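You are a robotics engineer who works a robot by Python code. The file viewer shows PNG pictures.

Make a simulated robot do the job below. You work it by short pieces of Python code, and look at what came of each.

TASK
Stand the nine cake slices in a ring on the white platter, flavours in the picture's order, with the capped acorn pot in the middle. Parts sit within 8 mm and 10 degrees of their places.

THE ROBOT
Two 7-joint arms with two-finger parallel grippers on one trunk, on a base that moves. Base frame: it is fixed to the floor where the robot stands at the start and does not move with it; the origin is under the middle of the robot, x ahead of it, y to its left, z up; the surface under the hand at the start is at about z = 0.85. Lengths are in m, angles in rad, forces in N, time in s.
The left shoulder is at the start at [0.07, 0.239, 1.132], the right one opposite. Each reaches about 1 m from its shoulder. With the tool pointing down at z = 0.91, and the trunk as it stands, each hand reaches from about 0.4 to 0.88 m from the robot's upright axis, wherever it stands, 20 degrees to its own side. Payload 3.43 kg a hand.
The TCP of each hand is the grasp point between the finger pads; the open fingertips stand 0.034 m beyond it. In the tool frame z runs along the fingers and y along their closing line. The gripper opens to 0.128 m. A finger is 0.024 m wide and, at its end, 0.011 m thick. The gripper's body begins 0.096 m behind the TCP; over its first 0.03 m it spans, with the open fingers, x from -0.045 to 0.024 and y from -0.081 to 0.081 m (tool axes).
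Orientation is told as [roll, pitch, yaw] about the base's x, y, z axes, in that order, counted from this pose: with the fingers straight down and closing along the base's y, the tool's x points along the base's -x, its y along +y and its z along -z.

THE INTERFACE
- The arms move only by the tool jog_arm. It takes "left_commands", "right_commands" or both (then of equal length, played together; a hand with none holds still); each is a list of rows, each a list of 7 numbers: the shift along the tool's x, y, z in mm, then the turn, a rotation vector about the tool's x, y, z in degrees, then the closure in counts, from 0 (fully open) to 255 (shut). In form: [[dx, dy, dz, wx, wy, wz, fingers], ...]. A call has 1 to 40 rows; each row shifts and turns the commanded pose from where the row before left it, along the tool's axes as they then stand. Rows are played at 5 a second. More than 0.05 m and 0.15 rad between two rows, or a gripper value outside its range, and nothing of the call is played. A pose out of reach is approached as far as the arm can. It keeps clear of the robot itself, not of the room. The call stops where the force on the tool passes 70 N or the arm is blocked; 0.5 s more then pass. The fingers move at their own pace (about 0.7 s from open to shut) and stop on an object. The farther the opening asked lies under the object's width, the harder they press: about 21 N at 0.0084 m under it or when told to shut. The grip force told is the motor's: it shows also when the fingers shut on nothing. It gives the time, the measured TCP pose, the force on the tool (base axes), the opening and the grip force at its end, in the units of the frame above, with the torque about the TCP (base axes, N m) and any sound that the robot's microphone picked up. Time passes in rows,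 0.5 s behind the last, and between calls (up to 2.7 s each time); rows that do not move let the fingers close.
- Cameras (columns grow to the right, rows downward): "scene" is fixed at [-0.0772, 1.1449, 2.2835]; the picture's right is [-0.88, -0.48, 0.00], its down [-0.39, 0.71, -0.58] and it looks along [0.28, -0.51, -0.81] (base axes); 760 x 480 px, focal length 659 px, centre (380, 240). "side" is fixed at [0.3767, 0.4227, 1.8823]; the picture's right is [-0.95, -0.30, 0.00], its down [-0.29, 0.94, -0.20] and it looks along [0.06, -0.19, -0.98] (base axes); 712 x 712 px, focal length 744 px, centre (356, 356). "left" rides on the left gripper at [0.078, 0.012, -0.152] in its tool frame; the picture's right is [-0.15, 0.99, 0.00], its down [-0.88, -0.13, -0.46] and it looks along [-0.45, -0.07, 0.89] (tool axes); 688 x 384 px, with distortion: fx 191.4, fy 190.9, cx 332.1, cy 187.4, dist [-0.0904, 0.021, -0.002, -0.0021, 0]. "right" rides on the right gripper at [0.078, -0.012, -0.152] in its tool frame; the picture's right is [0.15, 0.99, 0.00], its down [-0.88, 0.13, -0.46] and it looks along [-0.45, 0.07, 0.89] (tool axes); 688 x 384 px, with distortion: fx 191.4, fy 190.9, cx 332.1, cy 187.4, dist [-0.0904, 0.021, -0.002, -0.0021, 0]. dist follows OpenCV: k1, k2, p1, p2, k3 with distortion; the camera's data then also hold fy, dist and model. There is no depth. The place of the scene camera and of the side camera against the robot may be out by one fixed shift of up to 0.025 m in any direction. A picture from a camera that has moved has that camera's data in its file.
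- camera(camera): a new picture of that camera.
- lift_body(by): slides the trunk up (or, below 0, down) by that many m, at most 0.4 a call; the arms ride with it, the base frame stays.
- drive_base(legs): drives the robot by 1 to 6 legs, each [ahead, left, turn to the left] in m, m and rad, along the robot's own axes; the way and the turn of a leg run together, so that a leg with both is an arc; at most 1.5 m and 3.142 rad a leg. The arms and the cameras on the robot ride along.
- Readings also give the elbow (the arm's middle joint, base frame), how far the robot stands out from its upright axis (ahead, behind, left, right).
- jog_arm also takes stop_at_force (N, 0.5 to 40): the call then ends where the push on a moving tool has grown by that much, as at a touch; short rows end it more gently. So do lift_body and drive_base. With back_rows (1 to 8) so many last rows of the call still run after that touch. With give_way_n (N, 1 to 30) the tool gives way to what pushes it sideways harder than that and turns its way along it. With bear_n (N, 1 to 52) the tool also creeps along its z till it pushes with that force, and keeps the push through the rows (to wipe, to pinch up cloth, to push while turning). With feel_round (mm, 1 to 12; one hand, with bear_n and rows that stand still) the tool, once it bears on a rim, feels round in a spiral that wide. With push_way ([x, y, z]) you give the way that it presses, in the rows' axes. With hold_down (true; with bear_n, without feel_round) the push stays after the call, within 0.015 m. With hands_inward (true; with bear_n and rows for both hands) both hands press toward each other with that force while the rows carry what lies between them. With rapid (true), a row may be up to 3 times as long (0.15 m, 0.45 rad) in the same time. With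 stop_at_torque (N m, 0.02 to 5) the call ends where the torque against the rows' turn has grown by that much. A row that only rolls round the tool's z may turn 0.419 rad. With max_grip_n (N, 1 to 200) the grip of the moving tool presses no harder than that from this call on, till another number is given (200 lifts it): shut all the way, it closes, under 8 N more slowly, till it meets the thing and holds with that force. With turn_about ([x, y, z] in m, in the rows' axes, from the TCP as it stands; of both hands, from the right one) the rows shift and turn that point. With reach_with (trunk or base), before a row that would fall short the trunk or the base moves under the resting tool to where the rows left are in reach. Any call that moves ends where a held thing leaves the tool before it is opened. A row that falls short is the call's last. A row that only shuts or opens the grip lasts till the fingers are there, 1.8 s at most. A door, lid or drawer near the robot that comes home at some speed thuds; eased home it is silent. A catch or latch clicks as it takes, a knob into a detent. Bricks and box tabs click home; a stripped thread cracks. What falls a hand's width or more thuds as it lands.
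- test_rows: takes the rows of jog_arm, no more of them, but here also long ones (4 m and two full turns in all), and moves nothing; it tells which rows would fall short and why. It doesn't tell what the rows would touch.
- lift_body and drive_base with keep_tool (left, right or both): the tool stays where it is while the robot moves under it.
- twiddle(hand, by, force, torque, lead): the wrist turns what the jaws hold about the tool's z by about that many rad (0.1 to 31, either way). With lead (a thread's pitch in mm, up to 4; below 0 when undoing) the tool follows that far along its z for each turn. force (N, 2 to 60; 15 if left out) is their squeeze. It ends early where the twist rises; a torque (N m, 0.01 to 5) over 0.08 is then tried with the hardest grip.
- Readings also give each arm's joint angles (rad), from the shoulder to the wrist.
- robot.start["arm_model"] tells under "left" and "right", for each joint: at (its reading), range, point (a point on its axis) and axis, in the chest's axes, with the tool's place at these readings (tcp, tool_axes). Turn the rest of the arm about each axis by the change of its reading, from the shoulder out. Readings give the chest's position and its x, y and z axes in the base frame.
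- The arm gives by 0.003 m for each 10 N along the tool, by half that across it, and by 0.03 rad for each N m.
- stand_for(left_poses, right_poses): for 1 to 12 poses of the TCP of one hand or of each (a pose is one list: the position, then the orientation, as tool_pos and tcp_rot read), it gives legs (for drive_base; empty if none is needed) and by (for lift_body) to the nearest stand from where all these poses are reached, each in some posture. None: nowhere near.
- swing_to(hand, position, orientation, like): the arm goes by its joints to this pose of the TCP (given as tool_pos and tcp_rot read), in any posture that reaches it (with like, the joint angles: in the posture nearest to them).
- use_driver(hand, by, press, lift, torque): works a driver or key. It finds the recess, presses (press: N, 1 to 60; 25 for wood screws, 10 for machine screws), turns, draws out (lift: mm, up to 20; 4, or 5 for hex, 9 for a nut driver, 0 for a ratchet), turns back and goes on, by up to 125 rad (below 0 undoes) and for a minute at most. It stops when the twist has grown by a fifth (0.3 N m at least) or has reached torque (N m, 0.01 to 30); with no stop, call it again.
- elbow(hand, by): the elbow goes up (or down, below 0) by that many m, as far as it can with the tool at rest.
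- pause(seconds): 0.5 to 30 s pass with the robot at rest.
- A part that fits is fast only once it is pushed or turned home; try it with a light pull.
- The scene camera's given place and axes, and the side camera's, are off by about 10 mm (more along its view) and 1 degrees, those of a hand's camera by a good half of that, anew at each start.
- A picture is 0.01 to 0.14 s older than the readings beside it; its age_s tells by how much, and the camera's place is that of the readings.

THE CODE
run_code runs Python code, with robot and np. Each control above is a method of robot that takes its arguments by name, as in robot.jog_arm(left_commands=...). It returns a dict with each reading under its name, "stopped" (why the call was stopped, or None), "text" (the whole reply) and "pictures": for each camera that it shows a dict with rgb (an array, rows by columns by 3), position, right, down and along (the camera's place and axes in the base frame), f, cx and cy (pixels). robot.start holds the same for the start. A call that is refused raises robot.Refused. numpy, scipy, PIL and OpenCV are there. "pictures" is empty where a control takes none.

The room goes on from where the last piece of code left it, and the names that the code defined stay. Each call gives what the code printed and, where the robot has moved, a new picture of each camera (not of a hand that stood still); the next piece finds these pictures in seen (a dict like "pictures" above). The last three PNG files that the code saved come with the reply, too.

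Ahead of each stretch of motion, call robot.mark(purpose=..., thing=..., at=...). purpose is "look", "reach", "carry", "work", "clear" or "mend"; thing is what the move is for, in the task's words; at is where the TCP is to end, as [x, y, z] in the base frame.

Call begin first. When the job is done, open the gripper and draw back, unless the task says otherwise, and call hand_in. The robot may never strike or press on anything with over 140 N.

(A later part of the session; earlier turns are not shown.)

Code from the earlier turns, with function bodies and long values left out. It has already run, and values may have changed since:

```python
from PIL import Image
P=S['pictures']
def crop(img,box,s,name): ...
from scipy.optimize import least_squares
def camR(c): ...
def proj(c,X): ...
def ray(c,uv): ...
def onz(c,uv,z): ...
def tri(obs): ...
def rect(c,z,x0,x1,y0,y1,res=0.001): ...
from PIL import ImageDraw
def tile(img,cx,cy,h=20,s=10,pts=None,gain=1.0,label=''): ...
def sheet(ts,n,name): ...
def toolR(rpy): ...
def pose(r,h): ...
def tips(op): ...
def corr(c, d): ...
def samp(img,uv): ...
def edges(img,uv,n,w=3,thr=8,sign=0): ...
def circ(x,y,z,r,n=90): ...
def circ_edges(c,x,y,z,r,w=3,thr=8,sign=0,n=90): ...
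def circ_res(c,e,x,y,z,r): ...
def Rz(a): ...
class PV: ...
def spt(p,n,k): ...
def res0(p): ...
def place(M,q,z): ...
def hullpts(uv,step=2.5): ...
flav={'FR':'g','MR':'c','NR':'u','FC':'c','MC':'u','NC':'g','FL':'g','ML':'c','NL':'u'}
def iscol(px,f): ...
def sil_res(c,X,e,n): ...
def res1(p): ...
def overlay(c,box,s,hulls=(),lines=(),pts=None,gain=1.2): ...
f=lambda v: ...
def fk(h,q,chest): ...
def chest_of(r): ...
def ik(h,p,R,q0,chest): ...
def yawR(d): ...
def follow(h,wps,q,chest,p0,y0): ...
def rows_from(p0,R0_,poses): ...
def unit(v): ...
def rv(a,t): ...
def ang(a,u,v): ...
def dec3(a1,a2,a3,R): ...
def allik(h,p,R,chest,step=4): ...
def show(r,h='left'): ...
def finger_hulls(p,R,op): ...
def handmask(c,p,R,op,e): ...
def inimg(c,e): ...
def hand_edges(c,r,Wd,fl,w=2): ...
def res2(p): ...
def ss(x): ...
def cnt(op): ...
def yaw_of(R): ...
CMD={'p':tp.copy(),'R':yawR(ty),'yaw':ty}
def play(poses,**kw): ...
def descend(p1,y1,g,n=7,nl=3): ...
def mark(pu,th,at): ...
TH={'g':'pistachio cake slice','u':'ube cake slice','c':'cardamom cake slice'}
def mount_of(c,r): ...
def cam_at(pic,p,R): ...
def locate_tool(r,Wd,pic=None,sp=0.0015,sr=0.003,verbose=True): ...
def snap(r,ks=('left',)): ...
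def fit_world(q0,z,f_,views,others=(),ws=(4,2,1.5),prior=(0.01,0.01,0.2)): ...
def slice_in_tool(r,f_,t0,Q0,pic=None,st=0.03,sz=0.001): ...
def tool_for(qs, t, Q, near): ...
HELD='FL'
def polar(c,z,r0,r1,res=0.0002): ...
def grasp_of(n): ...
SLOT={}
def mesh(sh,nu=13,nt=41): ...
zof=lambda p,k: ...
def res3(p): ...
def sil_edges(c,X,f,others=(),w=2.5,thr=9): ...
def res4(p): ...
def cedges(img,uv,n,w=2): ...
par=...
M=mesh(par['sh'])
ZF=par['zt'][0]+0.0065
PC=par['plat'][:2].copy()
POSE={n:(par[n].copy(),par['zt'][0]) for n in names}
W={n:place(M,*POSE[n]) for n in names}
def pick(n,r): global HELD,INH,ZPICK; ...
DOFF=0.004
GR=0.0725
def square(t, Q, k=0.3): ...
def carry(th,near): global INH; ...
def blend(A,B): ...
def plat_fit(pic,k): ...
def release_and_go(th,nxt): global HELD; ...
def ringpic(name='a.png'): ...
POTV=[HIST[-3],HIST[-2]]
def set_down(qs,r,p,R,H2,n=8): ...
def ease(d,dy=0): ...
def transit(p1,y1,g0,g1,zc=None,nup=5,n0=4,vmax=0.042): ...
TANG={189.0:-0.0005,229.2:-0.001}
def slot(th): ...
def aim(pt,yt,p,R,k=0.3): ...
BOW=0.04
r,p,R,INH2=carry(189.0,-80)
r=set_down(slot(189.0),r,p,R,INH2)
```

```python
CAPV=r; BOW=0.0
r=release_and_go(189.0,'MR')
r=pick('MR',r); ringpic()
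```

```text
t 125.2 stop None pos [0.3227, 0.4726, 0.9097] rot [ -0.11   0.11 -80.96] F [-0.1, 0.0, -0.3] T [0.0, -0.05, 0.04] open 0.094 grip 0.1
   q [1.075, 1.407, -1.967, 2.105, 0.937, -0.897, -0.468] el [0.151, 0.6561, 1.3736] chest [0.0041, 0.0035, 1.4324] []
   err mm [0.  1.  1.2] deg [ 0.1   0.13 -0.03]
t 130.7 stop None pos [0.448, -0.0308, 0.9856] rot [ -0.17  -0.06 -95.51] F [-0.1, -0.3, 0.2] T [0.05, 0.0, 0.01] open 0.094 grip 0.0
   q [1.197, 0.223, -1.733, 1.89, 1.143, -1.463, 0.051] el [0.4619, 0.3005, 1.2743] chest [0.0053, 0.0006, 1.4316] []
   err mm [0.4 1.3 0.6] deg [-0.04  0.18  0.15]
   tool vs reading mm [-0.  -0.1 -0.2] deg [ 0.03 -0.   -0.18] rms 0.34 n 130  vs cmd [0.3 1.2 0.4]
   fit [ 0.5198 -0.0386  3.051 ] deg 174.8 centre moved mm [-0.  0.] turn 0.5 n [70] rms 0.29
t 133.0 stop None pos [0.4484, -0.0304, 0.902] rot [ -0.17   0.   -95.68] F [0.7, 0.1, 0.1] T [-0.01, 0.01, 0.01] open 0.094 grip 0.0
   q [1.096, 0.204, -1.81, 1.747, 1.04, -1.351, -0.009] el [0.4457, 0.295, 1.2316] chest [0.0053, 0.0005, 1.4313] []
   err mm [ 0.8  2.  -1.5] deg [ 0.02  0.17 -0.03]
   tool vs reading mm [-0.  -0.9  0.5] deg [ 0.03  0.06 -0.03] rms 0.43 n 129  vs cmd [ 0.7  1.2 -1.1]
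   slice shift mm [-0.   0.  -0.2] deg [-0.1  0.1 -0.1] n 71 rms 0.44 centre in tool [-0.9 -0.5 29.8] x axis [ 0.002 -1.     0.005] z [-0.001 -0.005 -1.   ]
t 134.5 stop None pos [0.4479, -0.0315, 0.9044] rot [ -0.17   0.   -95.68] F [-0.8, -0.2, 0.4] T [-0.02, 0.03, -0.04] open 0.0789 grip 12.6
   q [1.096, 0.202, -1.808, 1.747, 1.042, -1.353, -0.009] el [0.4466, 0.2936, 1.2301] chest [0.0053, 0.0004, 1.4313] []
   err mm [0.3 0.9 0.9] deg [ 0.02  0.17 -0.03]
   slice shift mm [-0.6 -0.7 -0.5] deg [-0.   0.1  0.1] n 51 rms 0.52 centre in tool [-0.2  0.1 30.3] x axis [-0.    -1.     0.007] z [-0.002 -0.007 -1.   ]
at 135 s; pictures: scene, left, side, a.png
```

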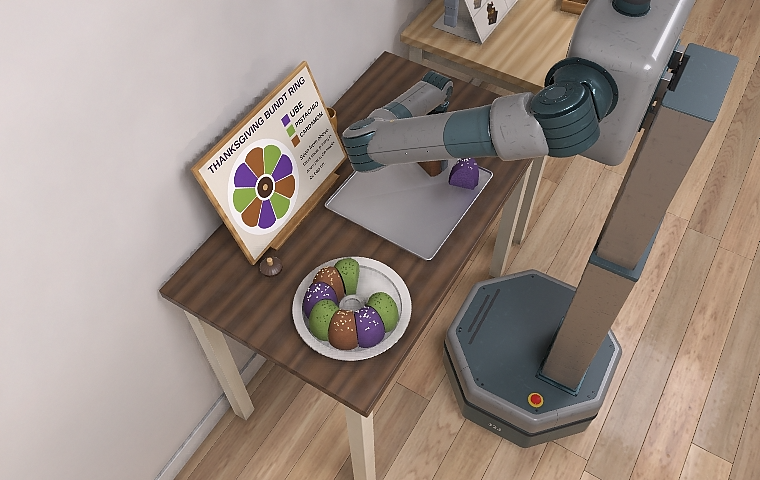

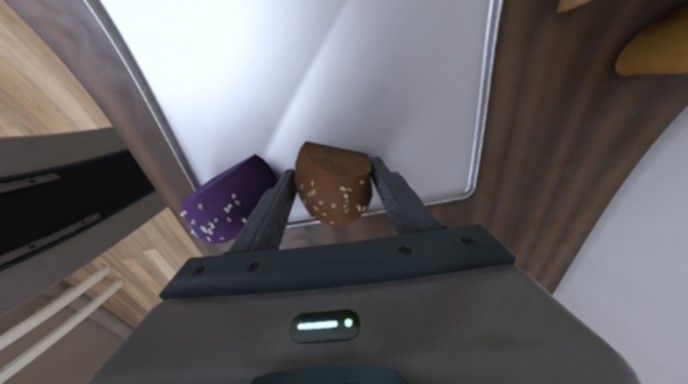

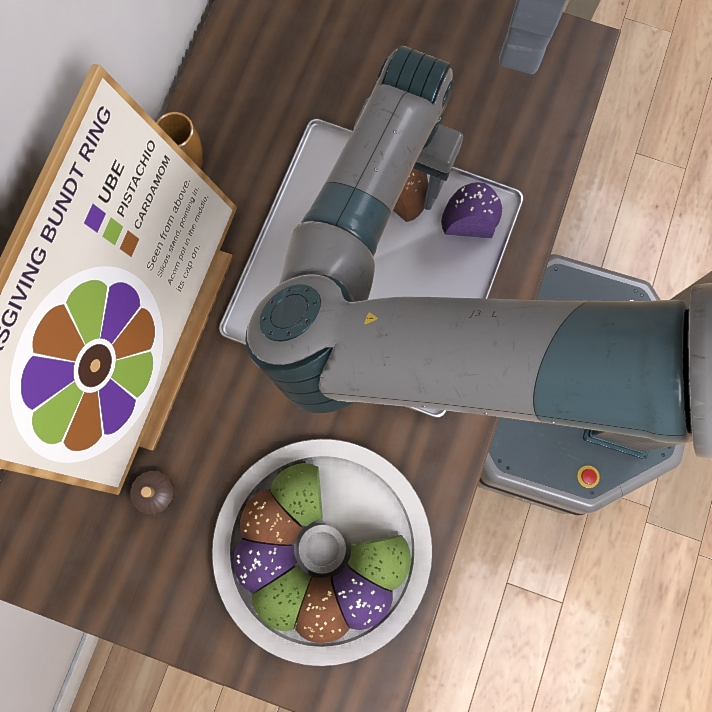

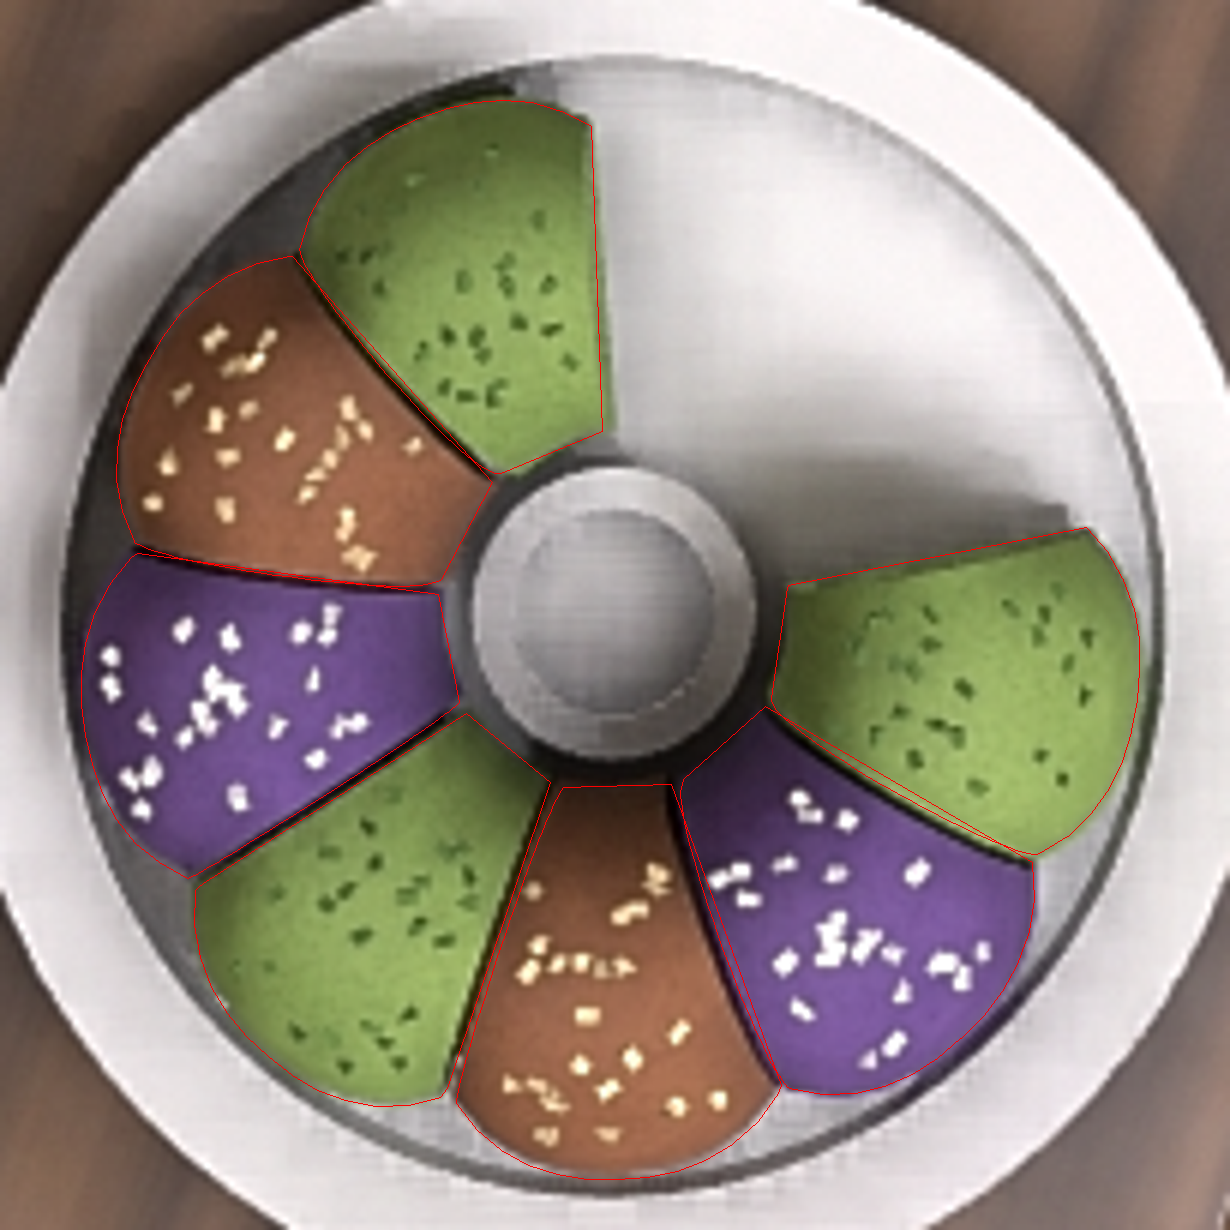

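```python
TANG[229.2]=-0.0013
def aim(pt,yt,p,R,k=0.3):
    return pt-k*(p-CMD['p'])*[1,1,0]-(1-k)*np.array([-0.0001,0.0,0]), yt
def set_down(qs,r,p,R,H2,n=8):
    cen=np.array([GR,0,0.02])
    assert np.linalg.norm(INH[0]+INH[1]@cen-H2[0]-H2[1]@cen)<0.002 and np.abs(p-CMD['p']).max()<0.004,'check first'
    t,Q=square(*blend(INH,H2),k=0.6); pt,yt=tool_for(qs,t,Q,CMD['yaw']); pa,ya=aim(pt,yt,p,R)
    pa[2]=((ZPICK+0.0058)+(pt[2]-0.0005))/2+0.0007
    mark('carry',TH[flav[HELD]],pa); r=play(descend(pa,ya,255,n=n,nl=2)); snap(r)
    p,R=locate_tool(r,W); print('   off target mm',np.round((p-pt)*1000,1))
    return r
r,p,R,INH2=carry(229.2,-40)
assert np.abs(plat_fit(r['pictures']['side'],'side')-PC).max()<0.001
r=set_down(slot(229.2),r,p,R,INH2)
```

```text
rows 20
t 138.9 stop None pos [0.3468, 0.428, 1.003] rot [  0.17   0.11 -41.02] F [0.1, 0.0, -0.5] T [0.0, 0.02, 0.0] open 0.0789 grip 12.6
   q [1.059, 1.433, -1.677, 2.299, 1.079, -1.178, 0.255] el [0.148, 0.658, 1.3837] chest [0.0038, 0.0025, 1.4336] []
   err mm [-0.6  2.  -2. ] deg [ 0.2  -0.03 -0.22]
   tool vs reading mm [ 1.5 -1.   0.1] deg [-0.11 -0.03  0.8 ] rms 0.62 n 357  vs cmd [ 0.9  1.  -1.9]
   slice shift mm [-0.3 -0.4  0.4] deg [-0.3  0.2  0.5] n 51 rms 0.51 centre in tool [ 0.3  0.3 29.9] x axis [-0.009 -1.     0.01 ] z [-0.008 -0.01  -1.   ]
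FL -50   fit [ 0.4054  0.4835 -0.9333] deg -53.5 centre moved mm [0.8 0.8] turn -3.5 n [9] rms 0.39
ML -10   fit [ 0.4037  0.4809 -0.1754] deg -10.1 centre moved mm [ 1.2 -1.5] turn -0.1 n [13] rms 0.79
NL 30   fit [0.4031 0.4826 0.5569] deg 31.9 centre moved mm [-0.2 -0.3] turn 1.9 n [35] rms 0.64
FR 69.5   fit [0.4016 0.4862 1.2524] deg 71.8 centre moved mm [-1.1  0.4] turn 2.3 n [55] rms 0.44
FC 109.3   fit [0.3952 0.4855 1.8714] deg 107.2 centre moved mm [ 0.5 -0.5] turn -2.1 n [55] rms 0.71
MC 148.9   fit [0.3966 0.4889 2.6578] deg 152.3 centre moved mm [-0.6  0.1] turn 3.4 n [55] rms 0.52
NC 189.0   fit [0.3946 0.4829 3.2973] deg 188.9 centre moved mm [0.  0.1] turn -0.1 n [83] rms 0.34
   platter side [-0.2 -0.3] 138
t 141.0 stop None pos [0.3471, 0.4268, 0.9104] rot [ -0.11   0.   -40.85] F [0.4, -0.1, 1.6] T [-0.1, 0.01, 0.03] open 0.0789 grip 12.5
   q [0.955, 1.311, -1.791, 2.126, 0.923, -1.005, 0.314] el [0.1832, 0.6478, 1.3427] chest [0.0035, 0.0025, 1.4336] []
   err mm [-0.2  1.4  0.8] deg [-0.09  0.08  0.11]
   tool vs reading mm [ 0.9 -0.6 -0.3] deg [-0.15  0.06  0.63] rms 0.73 n 272  vs cmd [0.7 0.8 0.5]
   off target mm [0.5 0.5 0.6]
at 141 s; pictures: scene, left, side
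```

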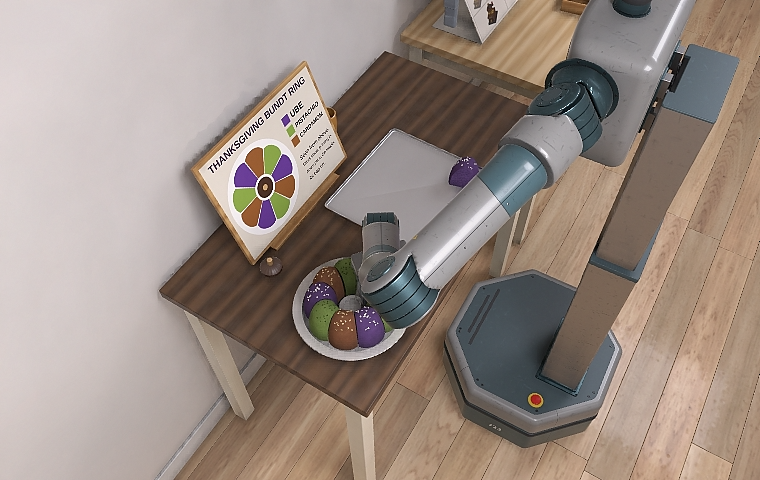

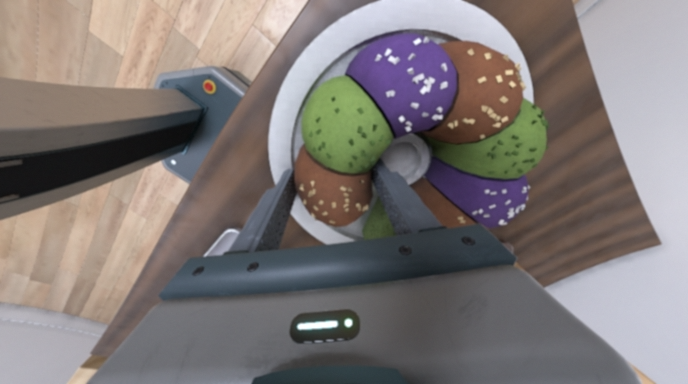

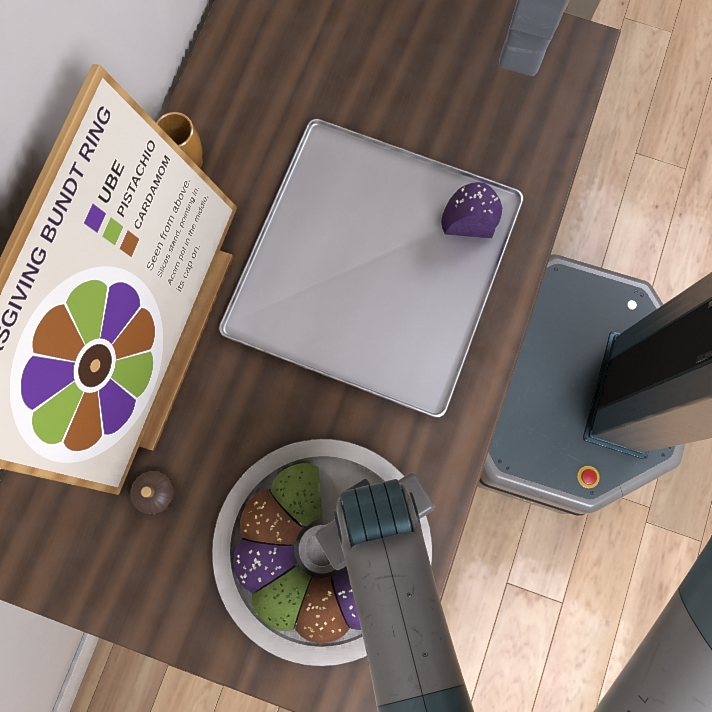

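```python
BOW=0.03
r=release_and_go(229.2,'NR')
r=pick('NR',r); ringpic()
sp=robot.camera(camera='side')['pictures']['side']; cs=corr(sp,par['side'])
overlay(cs,(295,445,405,545),12,[place(M,slot(269),ZF)],[place(M[0],*POSE['FL']),place(M[-1],*POSE['MR'])],gain=1.3).save('b.png')
```

```text
t 142.2 stop None pos [0.347, 0.4265, 0.9087] rot [ -0.23   0.   -40.85] F [-0.5, 0.5, -0.9] T [0.04, -0.01, -0.01] open 0.0936 grip 0.1
   q [0.951, 1.309, -1.791, 2.124, 0.923, -1.002, 0.314] el [0.1832, 0.6478, 1.3427] chest [0.0037, 0.0026, 1.4335] []
   err mm [-0.3  1.1 -0.9] deg [-0.17  0.15  0.11]
t 146.6 stop None pos [0.3398, -0.0246, 0.9826] rot [ -0.06  -0.17 -97.17] F [-0.6, -0.4, 0.0] T [0.02, 0.02, 0.02] open 0.0936 grip 0.1
   q [1.115, 0.201, -1.796, 2.145, 1.025, -1.564, 0.302] el [0.4529, 0.2916, 1.2407] chest [0.0051, -0.0011, 1.4337] []
   err mm [ 0.6  1.  -2.4] deg [-0.16  0.08 -0.11]
   tool vs reading mm [-0.  -0.2  0.7] deg [ 0.02  0.   -0.01] rms 0.16 n 83  vs cmd [ 0.5  0.8 -1.7]
   fit [ 0.2673 -0.0167 -0.1222] deg -7.0 centre moved mm [ 0. -0.] turn 0.1 n [78] rms 0.19
t 148.3 stop None pos [0.3391, -0.0244, 0.9044] rot [ -0.06  -0.17 -97.17] F [-0.1, -0.6, 0.0] T [-0.01, 0.03, 0.01] open 0.0936 grip 0.0
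   q [1.012, 0.204, -1.878, 2.002, 0.894, -1.461, 0.227] el [0.4289, 0.2986, 1.1986] chest [0.005, -0.0009, 1.4337] []
   err mm [-0.   1.4 -0.6] deg [-0.16  0.08 -0.11]
   tool vs reading mm [-0.1 -0.8 -0.4] deg [-0.06 -0.04 -0.03] rms 0.33 n 80  vs cmd [-0.2  0.6 -1. ]
   slice shift mm [-0.  0. -0.] deg [0.  0.1 0.2] n 72 rms 0.4 centre in tool [-0.2  0.3 31.2] x axis [0.007 1.    0.001] z [-0.005  0.001 -1.   ]
t 149.4 stop None pos [0.339, -0.0245, 0.9046] rot [ -0.17  -0.17 -97.17] F [-0.1, -0.3, 0.0] T [-0.03, -0.02, 0.01] open 0.0788 grip 12.4
   q [1.012, 0.204, -1.876, 2.0, 0.897, -1.459, 0.225] el [0.4289, 0.2986, 1.1986] chest [0.005, -0.0009, 1.4336] []
   err mm [-0.1  1.3 -0.4] deg [-0.15  0.19 -0.11]
   slice shift mm [-0.1 -0.  -0.2] deg [ 0.   0.  -0.1] n 57 rms 0.37 centre in tool [-0.2  0.2 31.4] x axis [0.005 1.    0.001] z [-0.005  0.001 -1.   ]
at 149 s; pictures: scene, left, side, a.png, b.png
```

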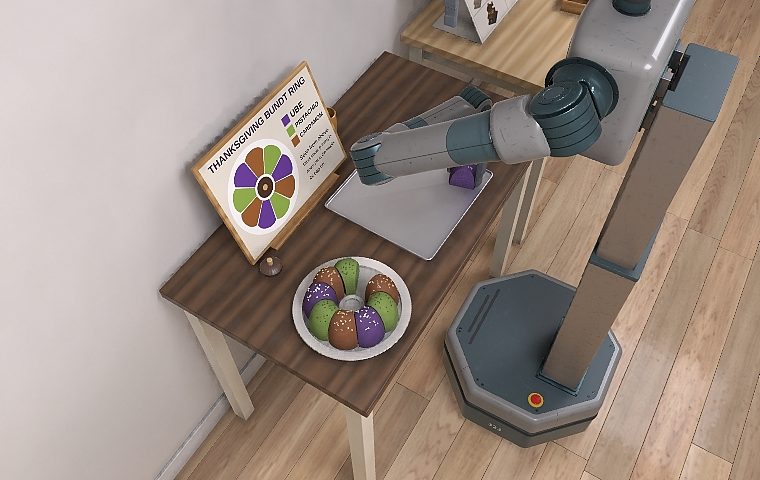

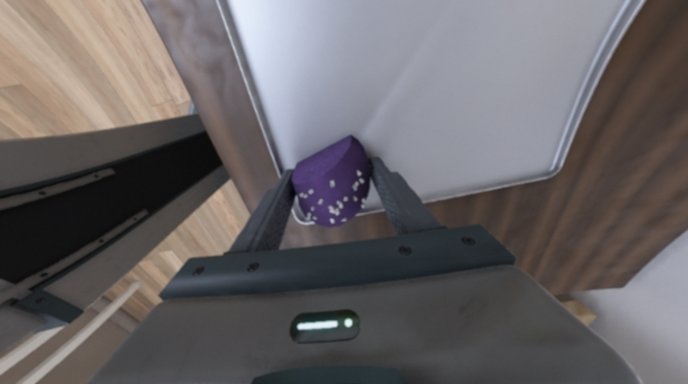

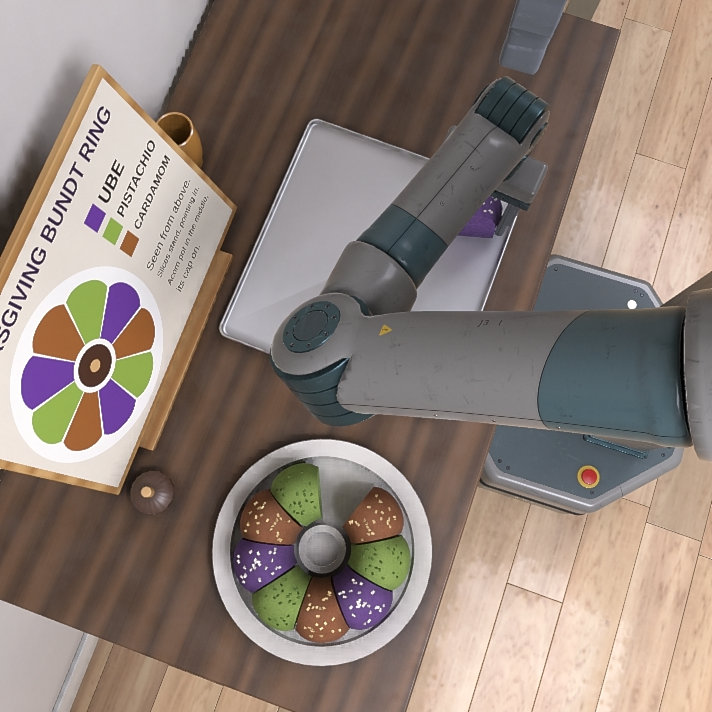

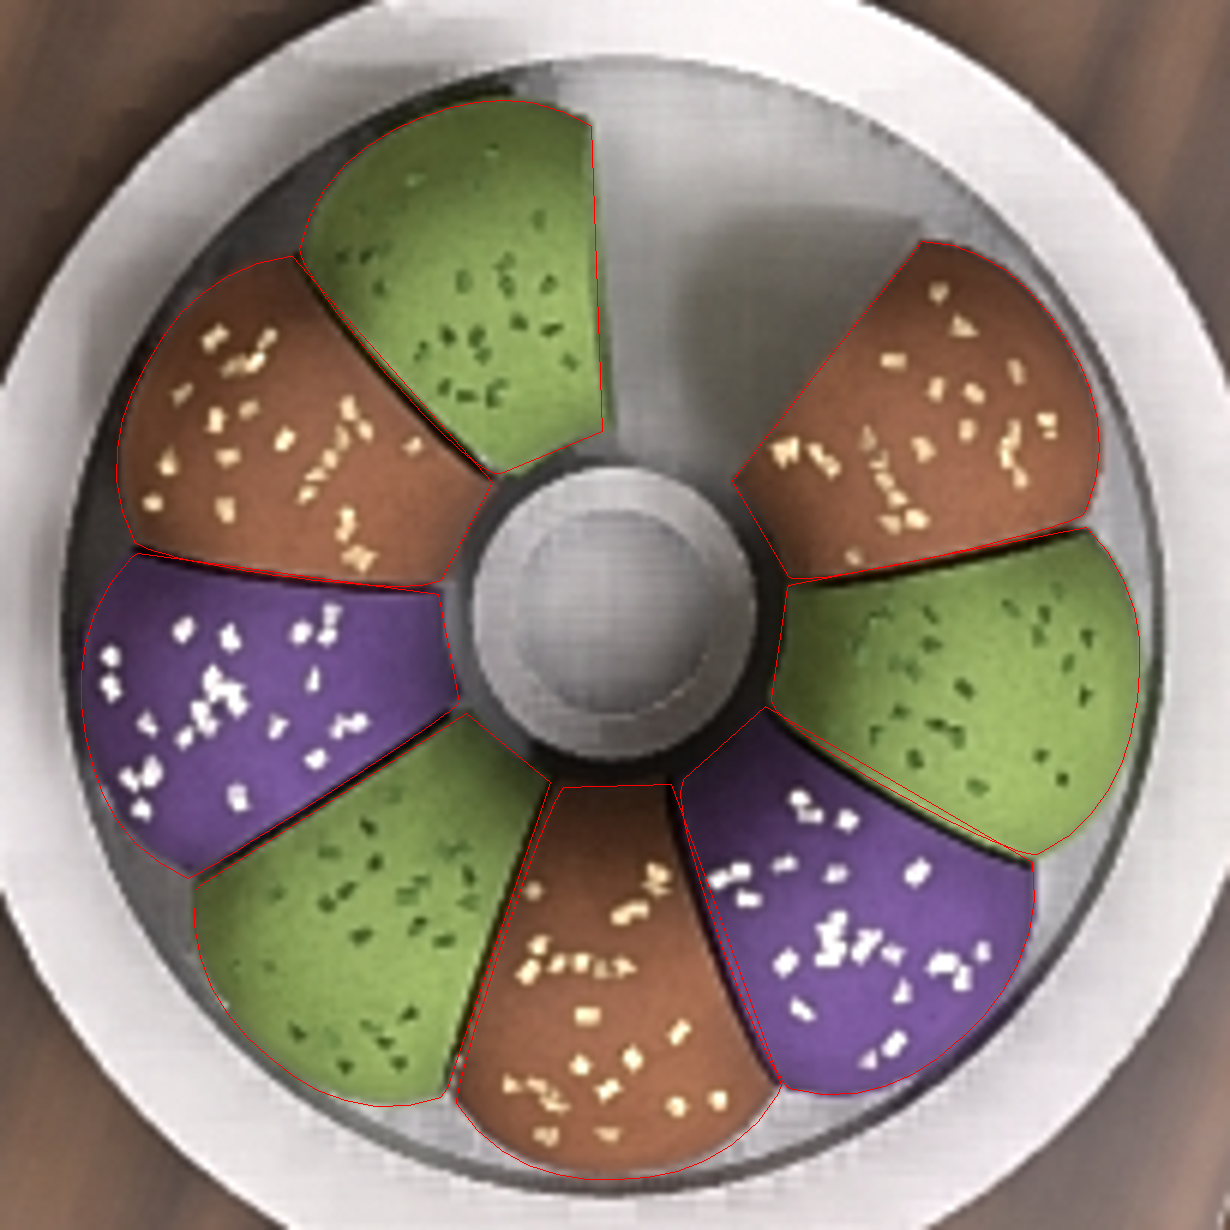

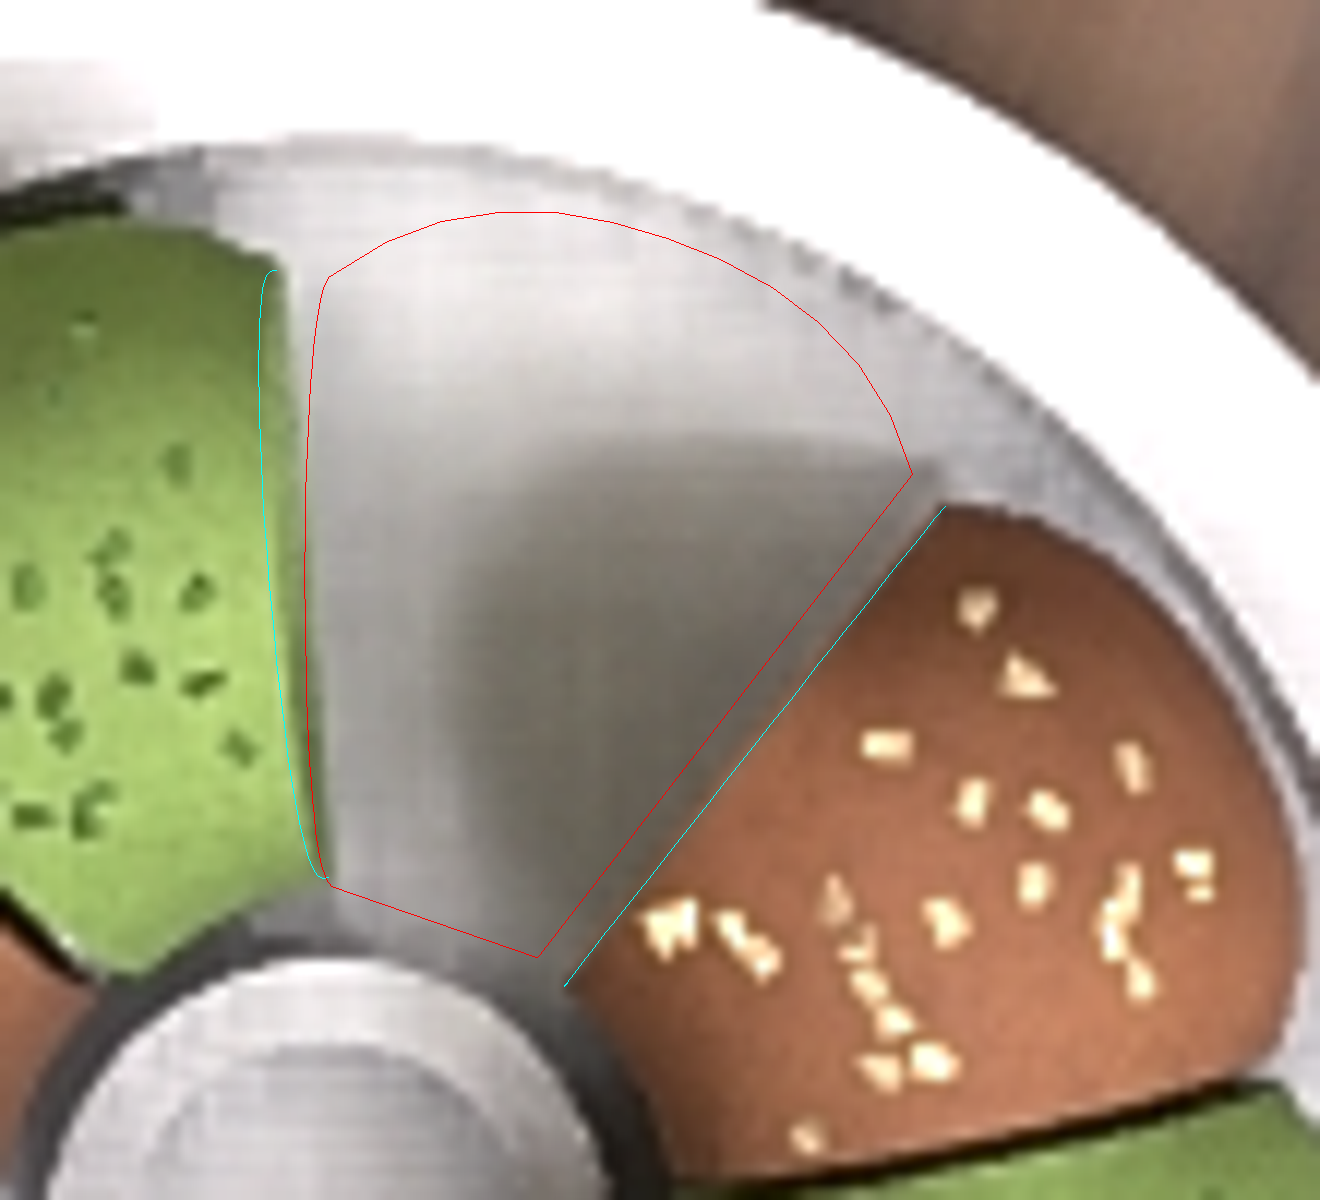

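```python
K=onz(cs,np.array([(284,268),(337,882),(945,506),(568,987)])/12+[295,445],ZF)[:,:2]
def gaps(q):
    a=place(M[-1,[0,-1]],q,ZF)[:,:2]; b=place(M[0,[0,-1]],q,ZF)[:,:2]
    n1=unit((K[0]-K[1])[::-1]*[1,-1]); n2=-unit((K[2]-K[3])[::-1]*[1,-1])
    return np.r_[(a-K[1])@n1,(b-K[3])@n2]
def f(q):
    g=gaps(q); return np.r_[g[0]-g[2],g[1]-g[3],np.linalg.norm(place(M[6,0],q,ZF)[0,:2]-PC)-0.1173]*1000
qlast=least_squares(f,slot(269),x_scale=0.001).x; print(qlast,np.degrees(qlast[2]),gaps(qlast)*1000)
_slot=slot
def slot(th): return qlast.copy() if th==270 else _slot(th)
POSE['FL']=(np.array([0.3964,0.4772,-0.822]),ZF); W['FL']=place(M,*POSE['FL'])
BOW=0.02
r,p,R,INH2=carry(270,-180)
p2,R2=locate_tool(r,{},sr=0.002)
```

```text
[0.3946 0.4786 4.7339] 271.23330197693986 [5.5367 2.5702 5.5367 2.5702]
rows 19
t 154.1 stop None pos [0.3956, 0.4081, 1.0043] rot [   0.      0.17 -178.71] F [0.8, 0.1, -1.3] T [-0.02, 0.01, -0.02] open 0.0788 grip 12.1
   q [1.529, 1.281, -2.155, 2.213, 1.145, -1.093, -2.075] el [0.2176, 0.6416, 1.4102] chest [0.0048, 0.0021, 1.4344] []
   err mm [-0.8  1.8 -0.7] deg [ 0.   -0.17  0.14]
   tool vs reading mm [0.8 0.6 0.9] deg [ 0.1  -0.09 -0.26] rms 0.58 n 339  vs cmd [0.  2.4 0.2]
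   slice shift mm [-0.3 -0.1  0.1] deg [ 0.2 -0.4  0.7] n 57 rms 0.45 centre in tool [-0.4 -0.1 31.4] x axis [ 0.017  1.    -0.006] z [-0.009 -0.006 -1.   ]
FL -50   fit [ 0.3984  0.4787 -0.8488] deg -48.6 centre moved mm [-1.4 -0.1] turn 1.4 n [83] rms 0.53
ML -10   fit [ 0.4017  0.481  -0.1633] deg -9.4 centre moved mm [-0.7 -0.5] turn 0.6 n [58] rms 0.5
NL 30   fit [0.4026 0.4833 0.5441] deg 31.2 centre moved mm [-0.2 -0.5] turn 1.2 n [47] rms 0.87
FR 69.5   fit [0.4    0.4872 1.2126] deg 69.5 centre moved mm [0.  0.4] turn -0.0 n [54] rms 0.31
FC 109.3   fit [0.3952 0.485  1.8566] deg 106.4 centre moved mm [ 1.5 -0.7] turn -2.9 n [32] rms 0.6
MC 148.9   fit [0.3974 0.4901 2.6583] deg 152.3 centre moved mm [0.1 1.2] turn 3.4 n [5] rms 0.32
NC 189.0   fit [0.3941 0.4831 3.2786] deg 187.8 centre moved mm [-0.7  1.6] turn -1.2 n [8] rms 0.4
MR 229.2   fit [0.395  0.4809 4.0003] deg 229.2 centre moved mm [0. 0.] turn 0.0 n [0] rms 0.0
   tool vs reading mm [1.6 0.7 0.2] deg [-0.   -0.04 -0.01] rms 0.29 n 62  vs cmd [ 0.8  2.5 -0.5]
at 154 s; pictures: scene, left, side
```

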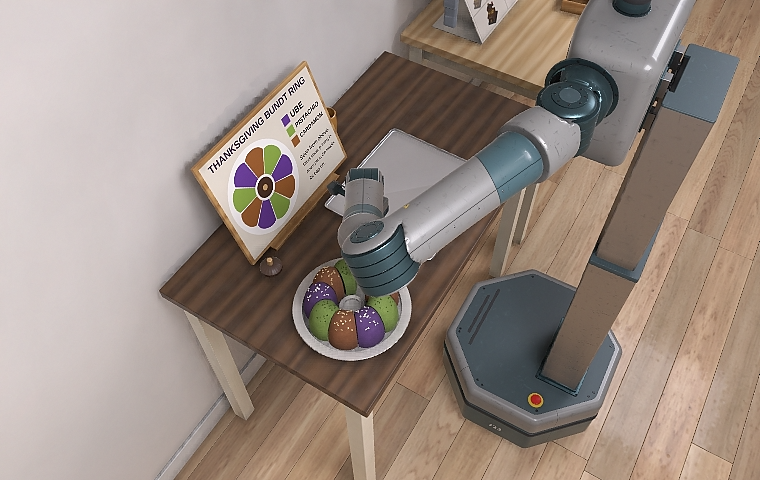

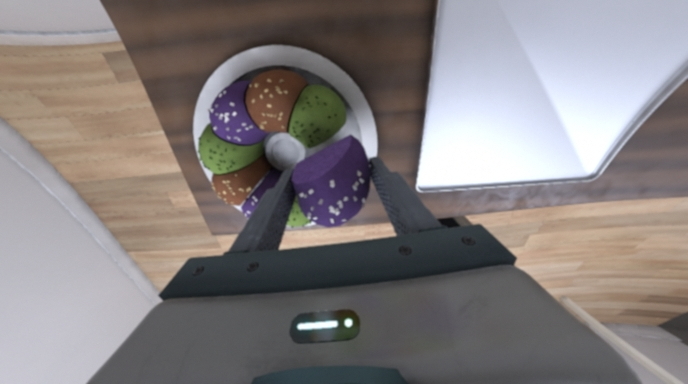

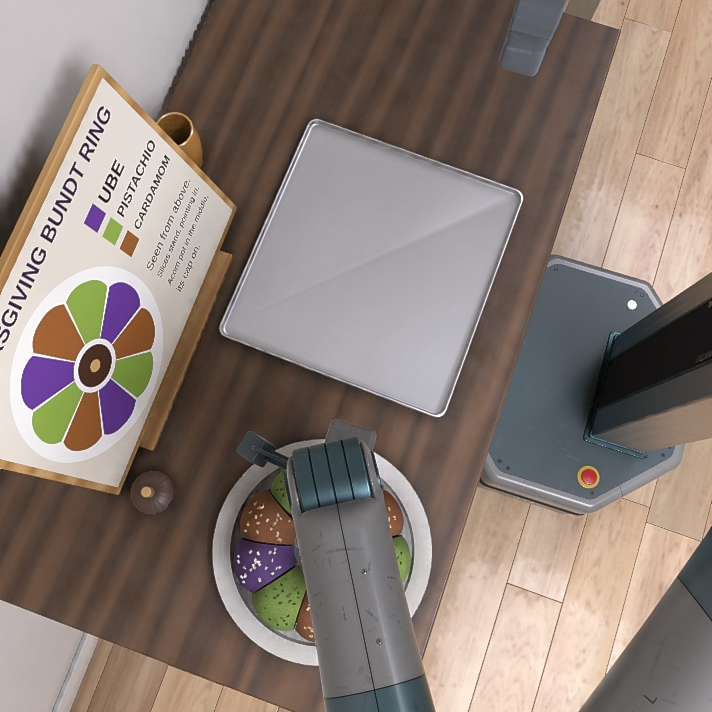

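```python
t,Q=square(*blend(INH,INH2),k=0.6); pt,yt=tool_for(qlast,t,Q,CMD['yaw']); pa=pt-[0.0002,0.0009,0]; pa[2]=((ZPICK+0.0058)+(pt[2]-0.0005))/2+0.0007
ps=descend(pa,yt,255,n=11,nl=2)
ps=[(a+np.array([0,-0.0015,0])*min(1,(i+1)/2)*ss((a[2]-0.925)/0.04),B,g) for i,(a,B,g) in enumerate(ps)]
mark('carry',TH['u'],pa); r=play(ps); snap(r,('left','side')); p,R=locate_tool(r,W); print((p-pt)*1000); p2,R2=locate_tool(r,{},sr=0.002); print((p2-pt)*1000)
crop(r['pictures']['left']['rgb'],(120,10,420,260),4,'a.png')
```

```text
t 156.6 stop None pos [0.3965, 0.4053, 0.9107] rot [  -0.11    0.11 -179.22] F [0.2, 0.4, 3.8] T [0.0, 0.09, -0.02] open 0.0788 grip 12.2
   q [1.288, 1.171, -2.126, 2.049, 0.998, -0.937, -2.021] el [0.2474, 0.6232, 1.3625] chest [0.0048, 0.0017, 1.434] []
   err mm [ 0.3  0.  -0.2] deg [ 0.12 -0.11 -0.08]
   tool vs reading mm [-0.2  0.8  0.5] deg [ 0.12 -0.13 -0.12] rms 0.73 n 281  vs cmd [0.1 0.8 0.4]
[-0.1443 -0.0837  0.5167]
   tool vs reading mm [0.3 0.5 0.5] deg [-0.01 -0.02 -0.  ] rms 0.23 n 47  vs cmd [0.6 0.5 0.3]
[ 0.4222 -0.3601  0.5117]
at 157 s; pictures: scene, left, side, a.png
```

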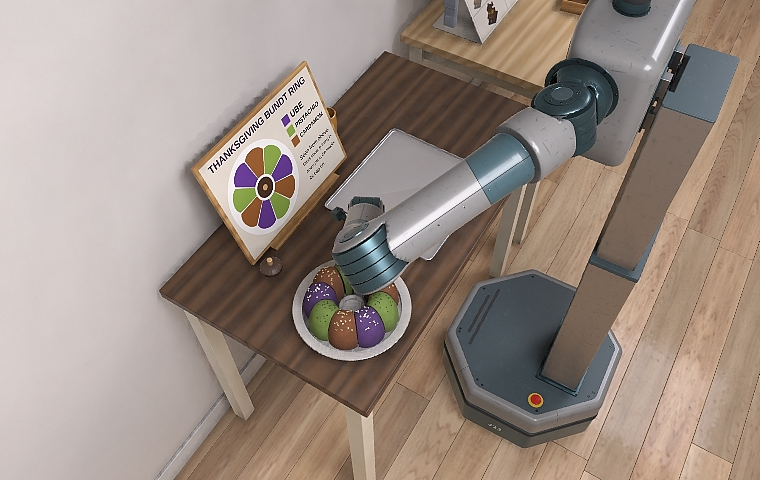

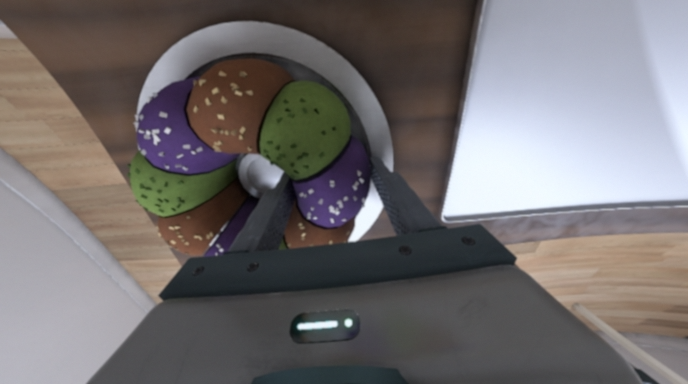

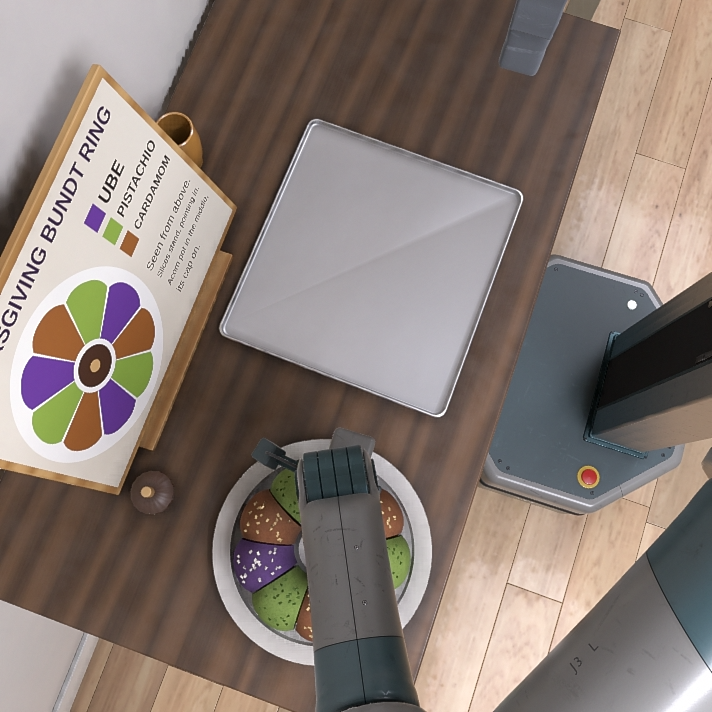

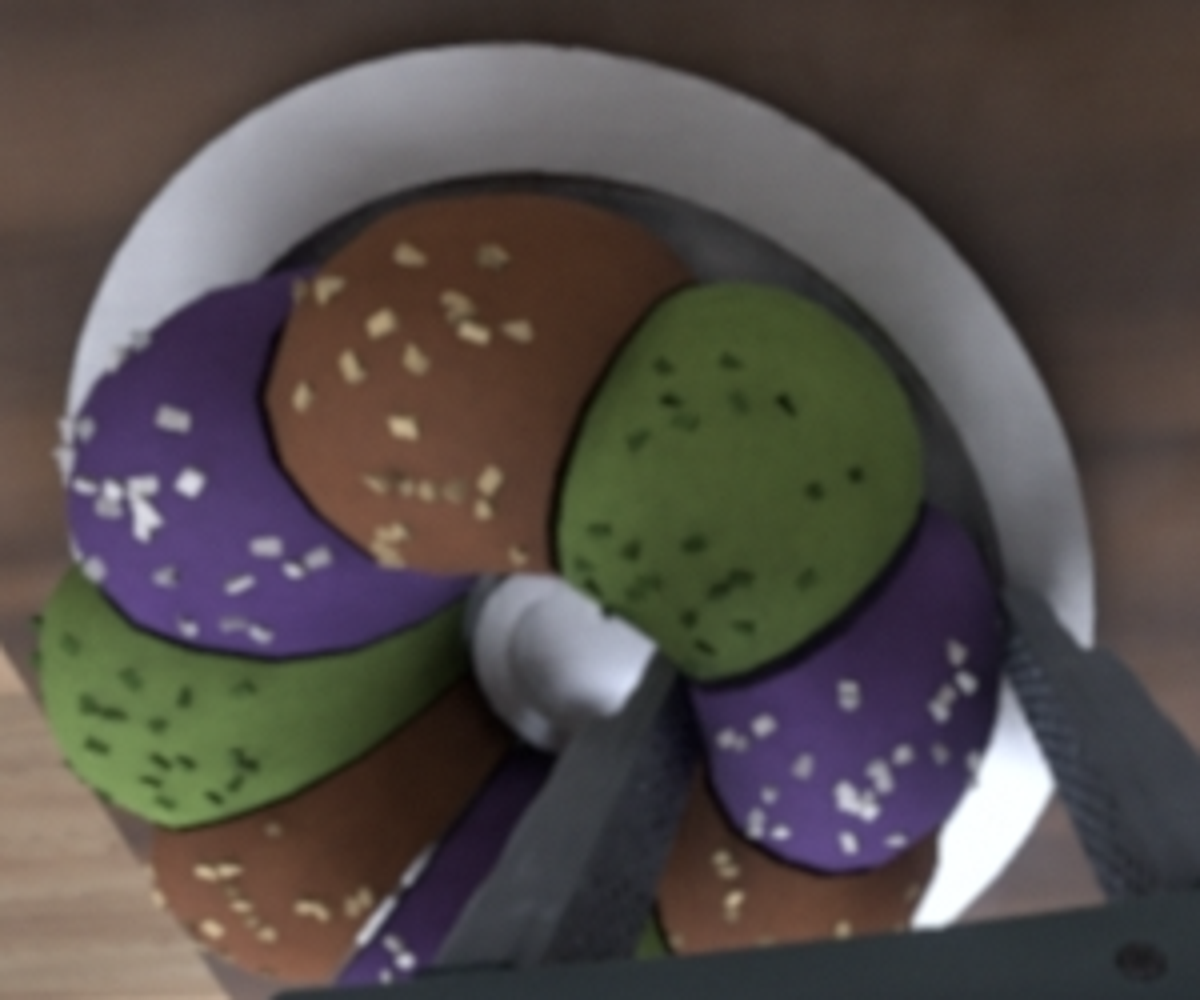

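```python
rl=r
print([ (rr['left_tool_pos'],list(rr['pictures'])) for rr in POTV])
def gridcrop(img,box,s,gain=1.3,step=10):
    im=Image.fromarray(np.clip(img*gain,0,255).astype('uint8')).crop(box); im=im.resize((int(im.width*s),int(im.height*s)),Image.BICUBIC); d=ImageDraw.Draw(im)
    for x in range(-(-box[0]//step)*step,box[2],step):
        d.text(((x-box[0])*s-8,2),str(x),fill=(255,255,0))
        for y in range(-(-box[1]//step)*step,box[3],step): d.rectangle([(x-box[0])*s-1,(y-box[1])*s-1,(x-box[0])*s,(y-box[1])*s],fill=(0,255,255))
    for y in range(-(-box[1]//step)*step,box[3],step): d.text((2,(y-box[1])*s-5),str(y),fill=(255,255,0))
    return im
gridcrop(POTV[0]['pictures']['left']['rgb'],(380,0,688,170),4.5).save('a.png')
gridcrop(POTV[1]['pictures']['left']['rgb'],(430,0,688,170),5.5).save('b.png')
a=gridcrop(P['side']['rgb'],(430,0,660,250),4); b=gridcrop(P['scene']['rgb'],(425,0,515,142),7)
im=Image.new('RGB',(a.width+b.width,1000)); im.paste(a,(0,0)); im.paste(b,(a.width,0)); im.save('c.png')
```

```text
[([0.5517, -0.0379, 0.985], ['left', 'scene', 'side']), ([0.5518, -0.0385, 0.906], ['left'])]
at 157 s; pictures: a.png, b.png, c.png
```

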